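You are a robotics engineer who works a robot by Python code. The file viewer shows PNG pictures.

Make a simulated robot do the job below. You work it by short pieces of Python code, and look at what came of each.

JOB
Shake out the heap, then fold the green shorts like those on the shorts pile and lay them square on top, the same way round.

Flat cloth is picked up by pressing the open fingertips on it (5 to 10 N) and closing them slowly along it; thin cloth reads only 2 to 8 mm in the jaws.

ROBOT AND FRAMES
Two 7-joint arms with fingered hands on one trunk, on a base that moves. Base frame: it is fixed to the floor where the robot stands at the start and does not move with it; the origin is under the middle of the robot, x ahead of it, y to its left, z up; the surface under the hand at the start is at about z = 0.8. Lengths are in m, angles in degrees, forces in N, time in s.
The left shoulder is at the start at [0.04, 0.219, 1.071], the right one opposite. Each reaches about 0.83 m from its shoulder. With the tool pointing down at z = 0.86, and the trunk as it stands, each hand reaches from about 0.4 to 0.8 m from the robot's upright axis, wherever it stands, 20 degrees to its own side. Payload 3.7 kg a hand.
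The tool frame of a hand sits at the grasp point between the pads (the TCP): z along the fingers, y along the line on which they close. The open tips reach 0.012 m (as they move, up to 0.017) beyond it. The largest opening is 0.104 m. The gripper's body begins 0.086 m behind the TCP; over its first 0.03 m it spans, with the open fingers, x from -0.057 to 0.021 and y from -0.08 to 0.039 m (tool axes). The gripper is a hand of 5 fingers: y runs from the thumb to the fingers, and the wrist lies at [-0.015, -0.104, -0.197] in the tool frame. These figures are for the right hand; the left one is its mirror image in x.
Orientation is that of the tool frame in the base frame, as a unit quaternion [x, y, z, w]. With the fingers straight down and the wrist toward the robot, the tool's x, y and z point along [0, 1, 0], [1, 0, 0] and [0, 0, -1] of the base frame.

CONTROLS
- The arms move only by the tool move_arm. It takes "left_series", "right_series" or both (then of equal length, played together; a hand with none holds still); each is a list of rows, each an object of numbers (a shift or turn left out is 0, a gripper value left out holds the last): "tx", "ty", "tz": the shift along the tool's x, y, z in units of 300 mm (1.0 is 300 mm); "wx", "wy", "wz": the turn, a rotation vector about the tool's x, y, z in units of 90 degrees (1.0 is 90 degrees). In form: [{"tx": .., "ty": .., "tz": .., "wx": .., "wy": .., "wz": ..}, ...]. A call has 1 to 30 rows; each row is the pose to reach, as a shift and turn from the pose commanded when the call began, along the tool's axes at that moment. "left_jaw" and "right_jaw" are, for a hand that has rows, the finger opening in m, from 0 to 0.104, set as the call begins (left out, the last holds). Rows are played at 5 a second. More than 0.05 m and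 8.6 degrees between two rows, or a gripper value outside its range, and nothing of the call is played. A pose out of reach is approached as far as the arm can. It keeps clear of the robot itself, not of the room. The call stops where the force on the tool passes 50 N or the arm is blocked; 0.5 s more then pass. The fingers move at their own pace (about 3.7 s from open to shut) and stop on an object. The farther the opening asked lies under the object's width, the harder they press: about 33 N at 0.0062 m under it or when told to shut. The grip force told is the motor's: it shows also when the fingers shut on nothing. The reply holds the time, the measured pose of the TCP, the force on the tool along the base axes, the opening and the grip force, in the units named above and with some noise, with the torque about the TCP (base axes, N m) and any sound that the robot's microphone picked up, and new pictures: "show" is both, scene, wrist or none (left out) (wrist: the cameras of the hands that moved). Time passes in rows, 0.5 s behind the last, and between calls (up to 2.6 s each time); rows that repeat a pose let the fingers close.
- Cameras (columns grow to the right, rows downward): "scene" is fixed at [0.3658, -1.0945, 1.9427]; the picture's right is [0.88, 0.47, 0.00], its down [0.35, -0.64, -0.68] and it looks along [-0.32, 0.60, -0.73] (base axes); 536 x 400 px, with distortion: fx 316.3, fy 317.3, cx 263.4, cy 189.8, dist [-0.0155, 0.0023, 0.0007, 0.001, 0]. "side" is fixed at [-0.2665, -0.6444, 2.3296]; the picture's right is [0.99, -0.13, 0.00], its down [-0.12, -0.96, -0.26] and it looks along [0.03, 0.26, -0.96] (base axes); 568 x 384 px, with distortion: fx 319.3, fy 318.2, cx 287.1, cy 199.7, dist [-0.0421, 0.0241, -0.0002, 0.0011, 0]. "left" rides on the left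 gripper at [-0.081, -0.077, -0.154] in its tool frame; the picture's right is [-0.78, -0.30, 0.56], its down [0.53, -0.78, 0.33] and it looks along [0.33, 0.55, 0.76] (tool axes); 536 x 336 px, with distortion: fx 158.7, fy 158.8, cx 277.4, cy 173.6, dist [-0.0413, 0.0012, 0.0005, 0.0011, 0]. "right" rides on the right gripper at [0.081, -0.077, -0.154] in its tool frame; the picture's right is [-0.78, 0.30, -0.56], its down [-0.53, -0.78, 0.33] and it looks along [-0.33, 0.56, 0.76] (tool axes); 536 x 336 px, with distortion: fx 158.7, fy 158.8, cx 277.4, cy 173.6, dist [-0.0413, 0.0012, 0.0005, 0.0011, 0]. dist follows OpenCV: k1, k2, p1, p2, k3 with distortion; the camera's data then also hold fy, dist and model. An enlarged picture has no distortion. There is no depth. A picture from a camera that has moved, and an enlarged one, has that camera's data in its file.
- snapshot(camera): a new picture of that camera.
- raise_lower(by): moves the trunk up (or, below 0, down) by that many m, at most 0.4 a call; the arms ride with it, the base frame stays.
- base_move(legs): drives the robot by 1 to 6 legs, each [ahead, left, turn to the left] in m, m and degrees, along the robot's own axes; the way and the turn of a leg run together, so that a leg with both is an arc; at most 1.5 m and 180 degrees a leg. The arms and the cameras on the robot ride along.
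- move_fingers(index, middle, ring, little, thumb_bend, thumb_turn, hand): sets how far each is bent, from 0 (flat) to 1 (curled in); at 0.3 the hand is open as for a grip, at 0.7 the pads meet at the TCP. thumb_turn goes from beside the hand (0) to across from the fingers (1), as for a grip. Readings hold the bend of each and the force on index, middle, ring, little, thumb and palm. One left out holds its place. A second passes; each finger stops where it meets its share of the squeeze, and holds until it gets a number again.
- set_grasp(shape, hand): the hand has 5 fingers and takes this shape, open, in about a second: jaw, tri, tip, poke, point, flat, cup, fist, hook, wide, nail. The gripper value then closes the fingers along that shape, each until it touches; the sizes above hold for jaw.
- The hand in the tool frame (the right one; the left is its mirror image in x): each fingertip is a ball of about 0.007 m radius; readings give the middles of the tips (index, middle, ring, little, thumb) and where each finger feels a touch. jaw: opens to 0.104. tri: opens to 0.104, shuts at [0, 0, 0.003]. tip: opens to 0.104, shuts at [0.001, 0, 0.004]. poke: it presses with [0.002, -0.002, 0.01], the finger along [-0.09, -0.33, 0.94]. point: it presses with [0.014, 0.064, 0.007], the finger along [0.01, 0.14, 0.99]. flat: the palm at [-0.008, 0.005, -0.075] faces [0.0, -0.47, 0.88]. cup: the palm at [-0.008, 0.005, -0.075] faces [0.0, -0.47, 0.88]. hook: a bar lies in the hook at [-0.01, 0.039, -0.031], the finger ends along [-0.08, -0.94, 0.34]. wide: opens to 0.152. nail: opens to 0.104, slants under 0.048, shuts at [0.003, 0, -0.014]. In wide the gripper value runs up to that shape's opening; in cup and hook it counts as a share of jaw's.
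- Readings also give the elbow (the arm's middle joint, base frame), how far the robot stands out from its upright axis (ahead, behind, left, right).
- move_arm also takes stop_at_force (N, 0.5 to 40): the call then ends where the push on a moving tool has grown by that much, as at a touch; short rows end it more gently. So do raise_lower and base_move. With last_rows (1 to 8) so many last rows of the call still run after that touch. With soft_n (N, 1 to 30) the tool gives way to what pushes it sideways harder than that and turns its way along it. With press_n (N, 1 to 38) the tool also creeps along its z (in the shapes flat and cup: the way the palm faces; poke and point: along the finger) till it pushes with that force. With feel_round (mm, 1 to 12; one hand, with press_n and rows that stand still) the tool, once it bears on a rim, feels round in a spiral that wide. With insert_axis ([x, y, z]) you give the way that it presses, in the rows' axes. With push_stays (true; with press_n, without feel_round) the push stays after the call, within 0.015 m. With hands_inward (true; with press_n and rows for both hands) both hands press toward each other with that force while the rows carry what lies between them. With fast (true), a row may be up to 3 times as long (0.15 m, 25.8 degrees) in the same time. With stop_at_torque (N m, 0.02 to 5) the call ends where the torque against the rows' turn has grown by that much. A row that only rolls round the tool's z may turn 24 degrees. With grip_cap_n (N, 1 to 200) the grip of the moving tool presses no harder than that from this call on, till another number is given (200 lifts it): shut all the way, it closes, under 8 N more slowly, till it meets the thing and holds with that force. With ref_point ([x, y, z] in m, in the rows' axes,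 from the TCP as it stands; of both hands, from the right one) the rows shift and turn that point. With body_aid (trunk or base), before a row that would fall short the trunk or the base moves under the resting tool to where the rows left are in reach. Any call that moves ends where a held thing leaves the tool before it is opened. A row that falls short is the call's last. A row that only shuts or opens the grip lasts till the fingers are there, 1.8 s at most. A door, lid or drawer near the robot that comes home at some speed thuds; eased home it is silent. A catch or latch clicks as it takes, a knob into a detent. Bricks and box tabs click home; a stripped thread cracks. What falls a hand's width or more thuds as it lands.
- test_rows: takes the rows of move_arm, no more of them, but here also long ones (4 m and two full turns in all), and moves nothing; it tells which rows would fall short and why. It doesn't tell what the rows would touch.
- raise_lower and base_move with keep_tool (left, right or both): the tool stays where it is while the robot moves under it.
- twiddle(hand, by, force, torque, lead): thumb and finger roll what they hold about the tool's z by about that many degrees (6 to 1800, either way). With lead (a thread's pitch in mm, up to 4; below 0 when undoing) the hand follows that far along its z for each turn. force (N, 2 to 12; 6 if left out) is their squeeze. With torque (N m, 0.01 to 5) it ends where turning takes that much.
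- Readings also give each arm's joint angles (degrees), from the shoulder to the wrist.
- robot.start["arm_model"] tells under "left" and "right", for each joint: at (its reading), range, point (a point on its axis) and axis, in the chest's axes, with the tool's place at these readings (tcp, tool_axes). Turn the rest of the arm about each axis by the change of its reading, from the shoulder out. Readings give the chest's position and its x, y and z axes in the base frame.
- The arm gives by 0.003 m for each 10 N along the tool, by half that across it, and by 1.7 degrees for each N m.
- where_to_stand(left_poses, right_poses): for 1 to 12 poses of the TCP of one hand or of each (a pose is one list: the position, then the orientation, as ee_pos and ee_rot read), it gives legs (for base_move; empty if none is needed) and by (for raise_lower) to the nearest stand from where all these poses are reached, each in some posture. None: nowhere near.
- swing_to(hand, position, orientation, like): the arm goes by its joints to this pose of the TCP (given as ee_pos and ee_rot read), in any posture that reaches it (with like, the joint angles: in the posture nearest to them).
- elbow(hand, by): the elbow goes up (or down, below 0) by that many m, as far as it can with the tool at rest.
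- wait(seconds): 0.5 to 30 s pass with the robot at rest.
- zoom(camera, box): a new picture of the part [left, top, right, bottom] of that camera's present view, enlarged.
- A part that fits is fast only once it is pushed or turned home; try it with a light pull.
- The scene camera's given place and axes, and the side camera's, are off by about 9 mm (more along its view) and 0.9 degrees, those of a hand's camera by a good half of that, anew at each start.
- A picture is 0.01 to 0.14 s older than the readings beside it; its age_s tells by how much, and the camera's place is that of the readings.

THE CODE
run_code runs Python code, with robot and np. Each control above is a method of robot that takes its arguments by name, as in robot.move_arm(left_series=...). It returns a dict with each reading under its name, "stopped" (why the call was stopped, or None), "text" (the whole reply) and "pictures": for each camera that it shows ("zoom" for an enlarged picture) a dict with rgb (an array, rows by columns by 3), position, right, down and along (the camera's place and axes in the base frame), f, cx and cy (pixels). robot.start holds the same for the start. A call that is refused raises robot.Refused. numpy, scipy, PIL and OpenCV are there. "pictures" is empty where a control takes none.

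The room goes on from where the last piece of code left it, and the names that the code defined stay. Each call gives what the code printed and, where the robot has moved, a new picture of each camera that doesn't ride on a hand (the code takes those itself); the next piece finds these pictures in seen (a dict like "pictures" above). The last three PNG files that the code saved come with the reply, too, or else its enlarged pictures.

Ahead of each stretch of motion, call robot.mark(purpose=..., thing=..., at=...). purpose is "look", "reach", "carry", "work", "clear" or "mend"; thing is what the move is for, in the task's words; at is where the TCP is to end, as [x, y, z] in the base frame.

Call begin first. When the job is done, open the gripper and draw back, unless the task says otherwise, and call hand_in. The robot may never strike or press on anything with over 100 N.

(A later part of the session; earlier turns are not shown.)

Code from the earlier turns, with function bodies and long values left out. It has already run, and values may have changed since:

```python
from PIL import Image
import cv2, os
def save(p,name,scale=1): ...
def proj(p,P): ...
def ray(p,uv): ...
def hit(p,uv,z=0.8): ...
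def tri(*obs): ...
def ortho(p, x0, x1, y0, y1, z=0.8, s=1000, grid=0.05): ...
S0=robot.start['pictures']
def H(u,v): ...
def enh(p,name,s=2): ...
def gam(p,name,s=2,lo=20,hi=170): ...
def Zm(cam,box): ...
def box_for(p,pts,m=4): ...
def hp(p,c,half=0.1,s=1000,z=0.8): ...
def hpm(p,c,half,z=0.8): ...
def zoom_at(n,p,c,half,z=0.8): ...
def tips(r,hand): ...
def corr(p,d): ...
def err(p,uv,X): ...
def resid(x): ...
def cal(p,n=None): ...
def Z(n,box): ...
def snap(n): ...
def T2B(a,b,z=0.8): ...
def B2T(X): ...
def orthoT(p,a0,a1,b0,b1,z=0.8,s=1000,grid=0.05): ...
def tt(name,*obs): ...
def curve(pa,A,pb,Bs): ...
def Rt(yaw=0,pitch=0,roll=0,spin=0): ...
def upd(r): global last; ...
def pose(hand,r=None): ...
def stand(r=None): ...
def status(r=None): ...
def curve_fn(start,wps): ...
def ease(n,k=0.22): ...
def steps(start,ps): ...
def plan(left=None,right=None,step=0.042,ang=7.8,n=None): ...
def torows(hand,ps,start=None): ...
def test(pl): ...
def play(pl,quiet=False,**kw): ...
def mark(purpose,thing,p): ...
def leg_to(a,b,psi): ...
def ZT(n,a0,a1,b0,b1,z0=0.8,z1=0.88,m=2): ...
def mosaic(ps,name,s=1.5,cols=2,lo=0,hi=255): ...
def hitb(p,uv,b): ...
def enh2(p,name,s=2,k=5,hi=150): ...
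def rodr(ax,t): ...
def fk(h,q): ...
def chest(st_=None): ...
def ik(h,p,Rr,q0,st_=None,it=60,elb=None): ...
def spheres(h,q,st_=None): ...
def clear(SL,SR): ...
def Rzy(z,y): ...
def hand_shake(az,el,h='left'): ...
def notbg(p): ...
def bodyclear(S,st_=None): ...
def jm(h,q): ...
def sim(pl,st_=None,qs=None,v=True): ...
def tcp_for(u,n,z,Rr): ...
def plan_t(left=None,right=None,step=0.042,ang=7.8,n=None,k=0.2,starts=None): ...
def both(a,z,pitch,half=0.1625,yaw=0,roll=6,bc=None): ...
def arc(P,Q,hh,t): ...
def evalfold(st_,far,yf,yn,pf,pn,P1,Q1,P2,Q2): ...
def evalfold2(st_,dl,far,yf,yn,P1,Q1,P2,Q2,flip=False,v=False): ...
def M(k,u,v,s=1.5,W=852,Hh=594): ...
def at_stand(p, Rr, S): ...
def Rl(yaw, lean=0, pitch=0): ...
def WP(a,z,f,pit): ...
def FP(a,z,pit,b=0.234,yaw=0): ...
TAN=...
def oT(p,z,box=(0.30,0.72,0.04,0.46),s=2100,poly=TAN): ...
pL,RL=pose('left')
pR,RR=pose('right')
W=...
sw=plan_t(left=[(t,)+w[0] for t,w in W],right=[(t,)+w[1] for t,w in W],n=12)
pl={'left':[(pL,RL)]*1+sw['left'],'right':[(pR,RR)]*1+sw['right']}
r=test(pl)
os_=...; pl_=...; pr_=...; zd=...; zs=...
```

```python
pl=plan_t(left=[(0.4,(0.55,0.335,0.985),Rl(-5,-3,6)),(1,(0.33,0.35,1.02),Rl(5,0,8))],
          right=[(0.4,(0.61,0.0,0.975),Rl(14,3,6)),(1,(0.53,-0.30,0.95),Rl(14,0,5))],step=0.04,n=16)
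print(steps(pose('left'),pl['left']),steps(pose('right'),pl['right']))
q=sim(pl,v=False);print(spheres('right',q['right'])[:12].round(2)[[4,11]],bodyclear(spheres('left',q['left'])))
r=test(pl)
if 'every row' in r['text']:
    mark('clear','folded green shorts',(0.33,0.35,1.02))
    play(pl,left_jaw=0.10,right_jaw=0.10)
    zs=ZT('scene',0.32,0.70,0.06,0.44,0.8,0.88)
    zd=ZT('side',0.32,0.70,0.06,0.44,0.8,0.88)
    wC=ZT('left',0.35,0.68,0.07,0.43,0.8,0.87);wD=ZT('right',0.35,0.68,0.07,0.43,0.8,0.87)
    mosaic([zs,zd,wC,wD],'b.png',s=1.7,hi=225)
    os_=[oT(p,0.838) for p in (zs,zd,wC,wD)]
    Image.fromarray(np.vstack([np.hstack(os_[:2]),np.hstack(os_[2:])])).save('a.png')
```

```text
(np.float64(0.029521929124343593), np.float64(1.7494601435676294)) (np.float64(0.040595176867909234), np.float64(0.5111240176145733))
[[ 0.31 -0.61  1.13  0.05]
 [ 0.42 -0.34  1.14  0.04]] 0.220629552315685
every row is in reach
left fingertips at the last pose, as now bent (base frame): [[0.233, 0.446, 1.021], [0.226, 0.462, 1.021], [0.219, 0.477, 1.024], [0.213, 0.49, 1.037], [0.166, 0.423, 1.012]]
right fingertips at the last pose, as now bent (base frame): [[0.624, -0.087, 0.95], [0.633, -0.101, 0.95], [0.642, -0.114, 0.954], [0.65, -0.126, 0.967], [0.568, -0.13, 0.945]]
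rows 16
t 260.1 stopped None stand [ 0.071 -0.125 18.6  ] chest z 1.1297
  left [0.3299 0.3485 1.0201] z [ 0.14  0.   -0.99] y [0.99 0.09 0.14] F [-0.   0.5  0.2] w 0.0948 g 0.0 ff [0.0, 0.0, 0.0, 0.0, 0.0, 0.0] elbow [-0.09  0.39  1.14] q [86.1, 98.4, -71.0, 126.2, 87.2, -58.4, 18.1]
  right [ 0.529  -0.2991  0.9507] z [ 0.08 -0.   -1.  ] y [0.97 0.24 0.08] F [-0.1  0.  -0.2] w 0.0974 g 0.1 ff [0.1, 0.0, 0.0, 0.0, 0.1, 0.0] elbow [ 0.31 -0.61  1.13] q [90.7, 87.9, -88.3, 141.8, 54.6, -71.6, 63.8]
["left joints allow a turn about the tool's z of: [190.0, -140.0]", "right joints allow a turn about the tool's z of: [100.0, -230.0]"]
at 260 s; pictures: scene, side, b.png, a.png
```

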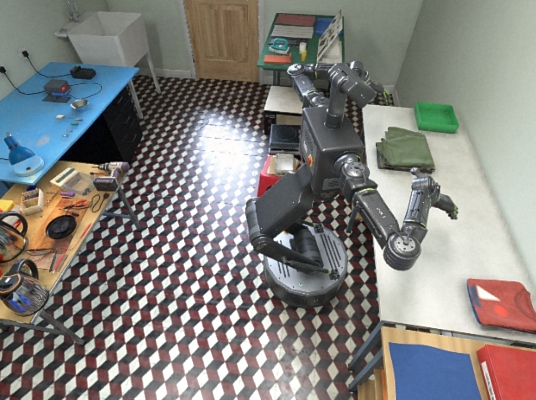

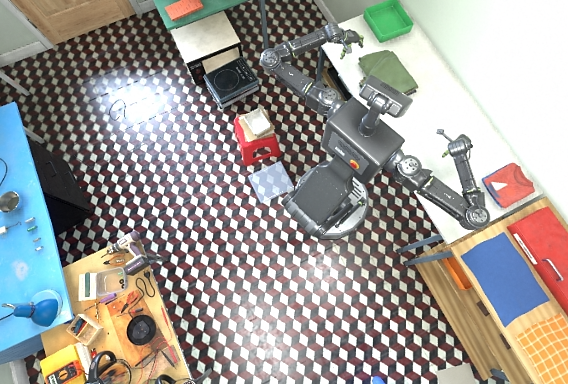

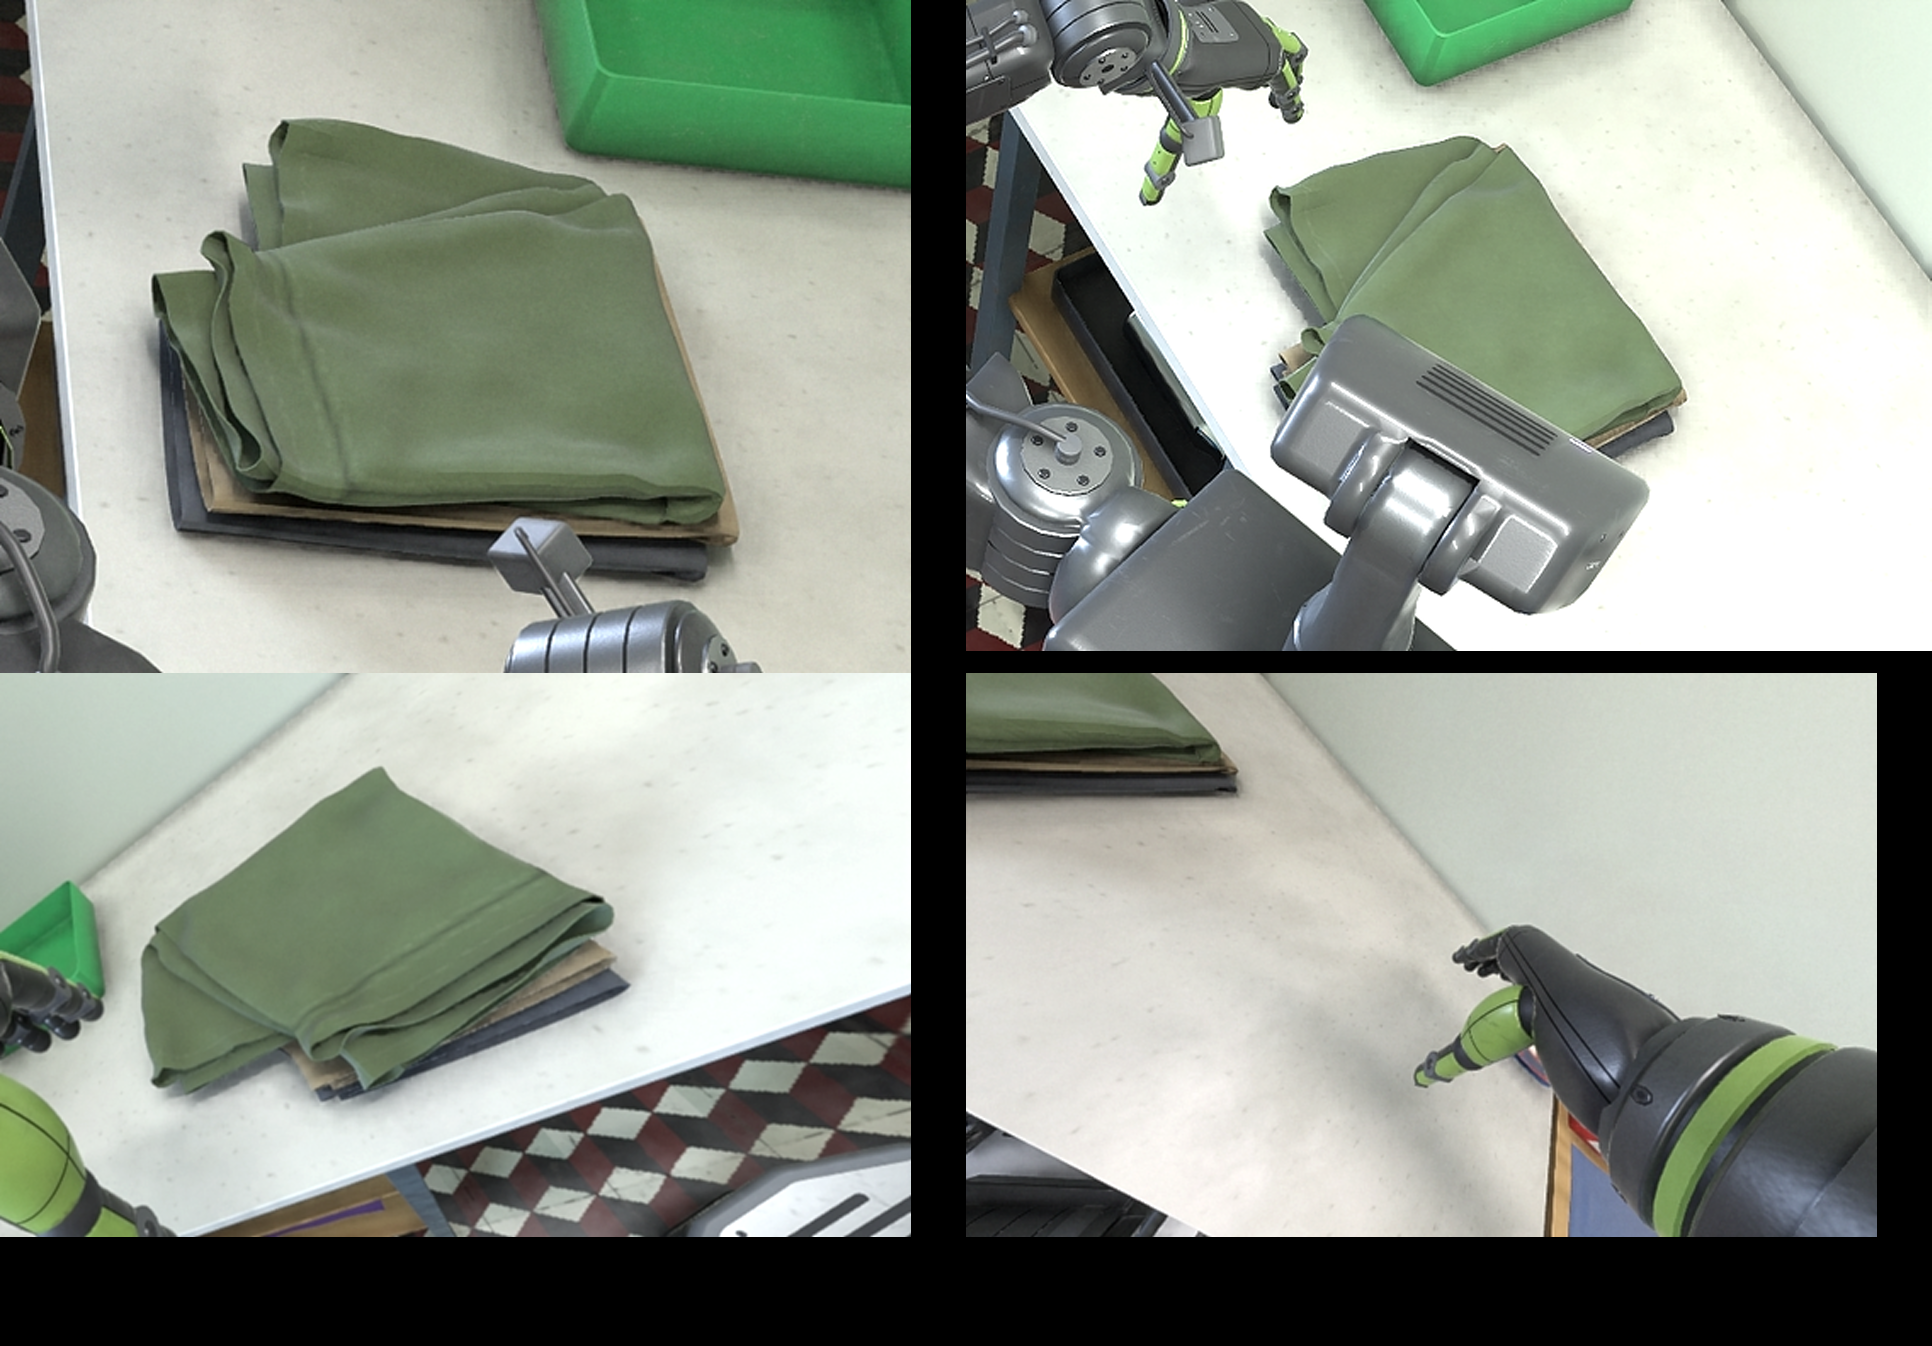

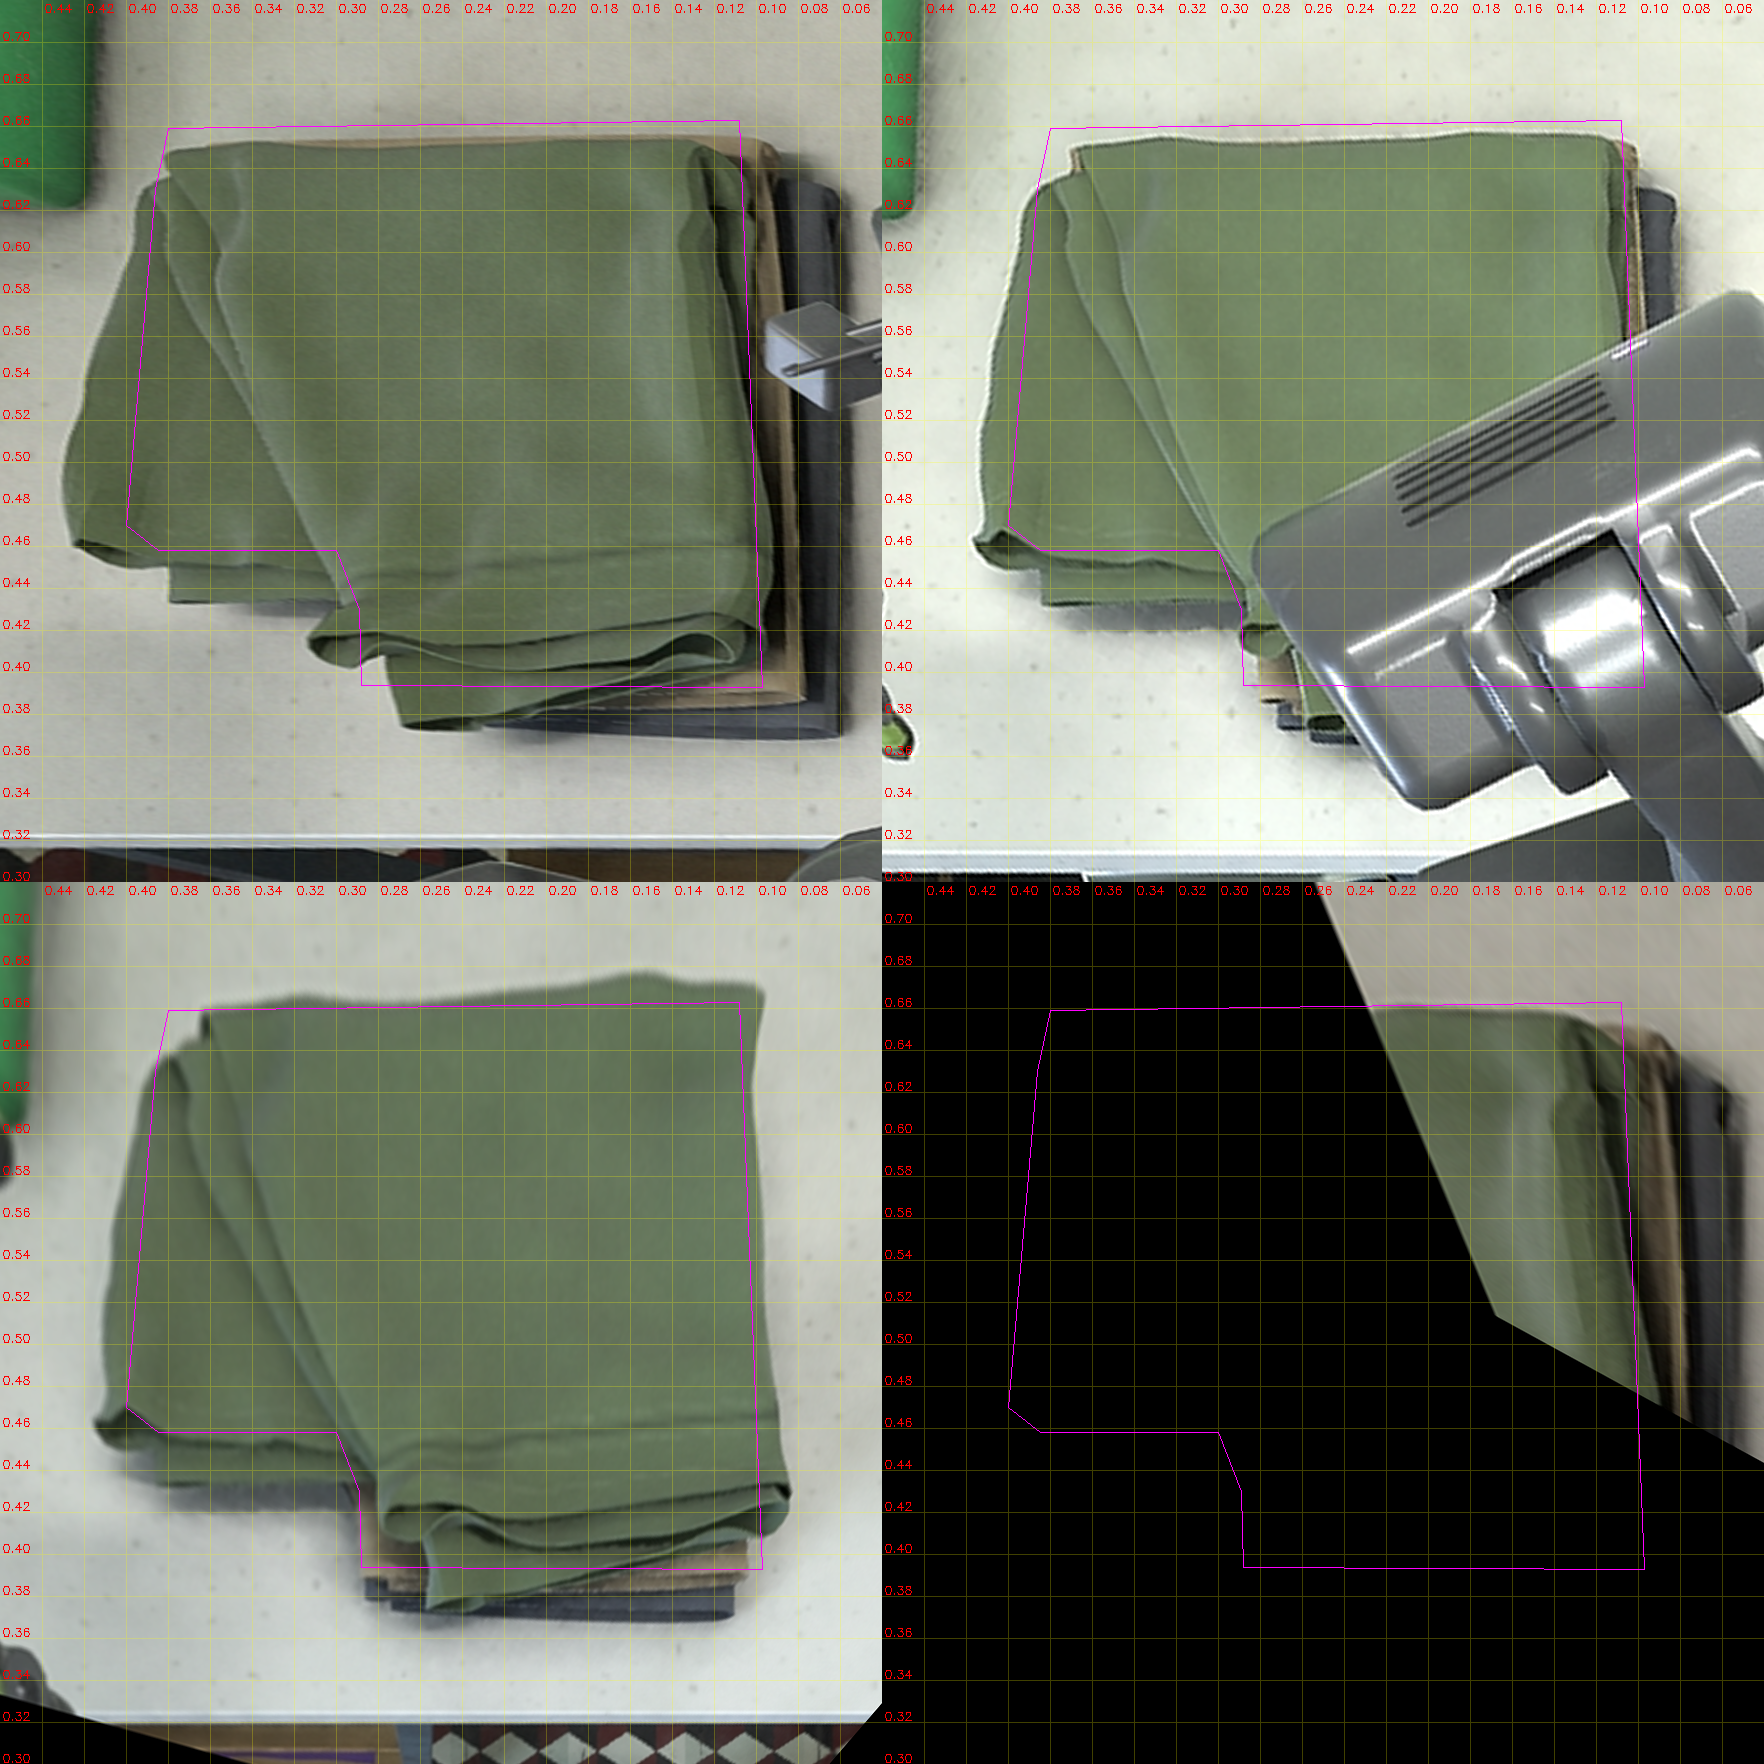

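```python
k=2/1.7
def P3(name,a,b):
    return tt(name,(zs,(a[0]*k,a[1]*k)),(wC,(b[0]*k,(b[1]-673)*k)))
P3('far right corner',(724,493),(380,768))
P3('waist centre top',(279,458),(603,900))
P3('waist left top',(210,235),(312,1055))
P3('waist left under',(153,276),(368,1088))
P3('hem corner upper',(279,124),(153,1080))
P3('dark near right corner',(178,530),(630,986))
n1=snap('scene');n2=snap('side')
def dif(a,b):
    a=np.asarray(a['rgb']).astype(np.float32);b=np.asarray(b['rgb']).astype(np.float32);b=b*a.mean((0,1))/b.mean((0,1))
    return np.clip(np.abs(cv2.GaussianBlur(a,(0,0),0.8)-cv2.GaussianBlur(b,(0,0),0.8))*3,0,255).astype(np.uint8)
mosaic([S0['scene'],n1,dif(S0['scene'],n1),S0['side'],n2,dif(S0['side'],n2)],'a.png',s=1.15,cols=3)
```

```text
far right corner [0.6407 0.1072 0.857 ] [0.0004 0.0004]
waist centre top [0.4166 0.096  0.8604] [0.0021 0.0021]
waist left top [0.3999 0.2751 0.864 ] [0.001 0.001]
waist left under [0.3704 0.2548 0.8473] [0.0003 0.0003]
hem corner upper [0.4548 0.4081 0.8477] [0.0009 0.0009]
dark near right corner [0.3828 0.0962 0.8051] [0.0009 0.0009]
at 260 s; pictures: a.png
```

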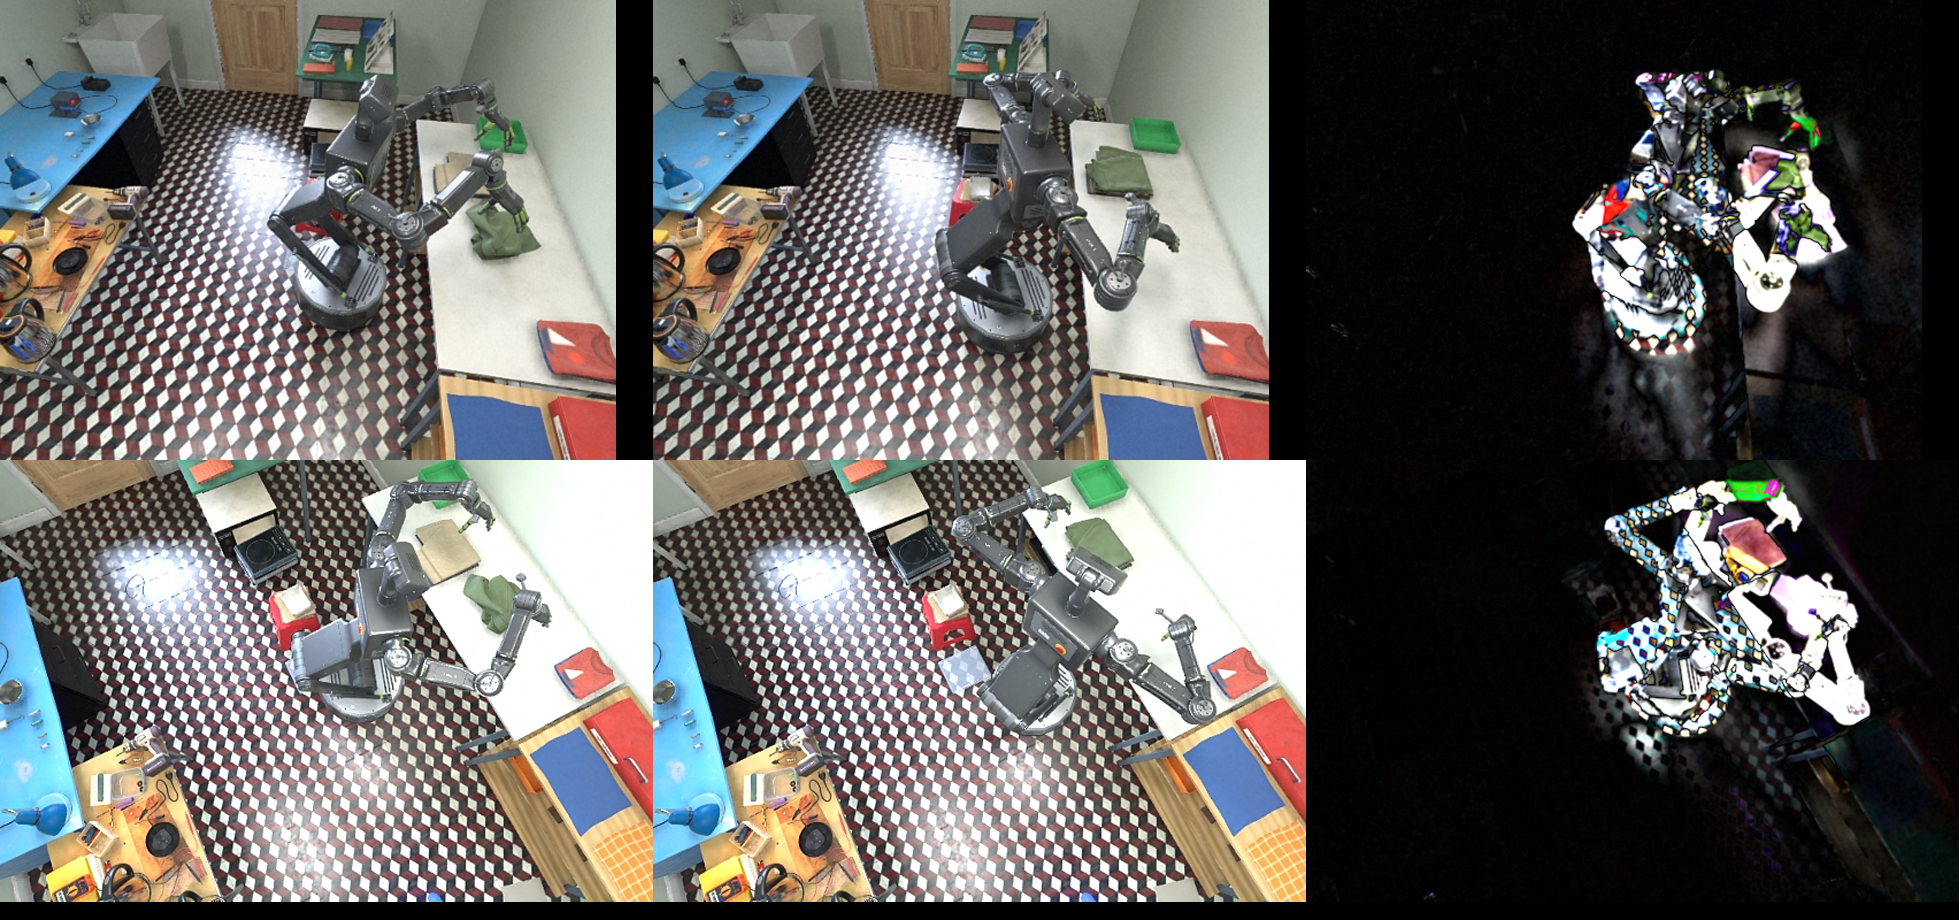

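Request:
hand_in()

```text
Handed in.
```

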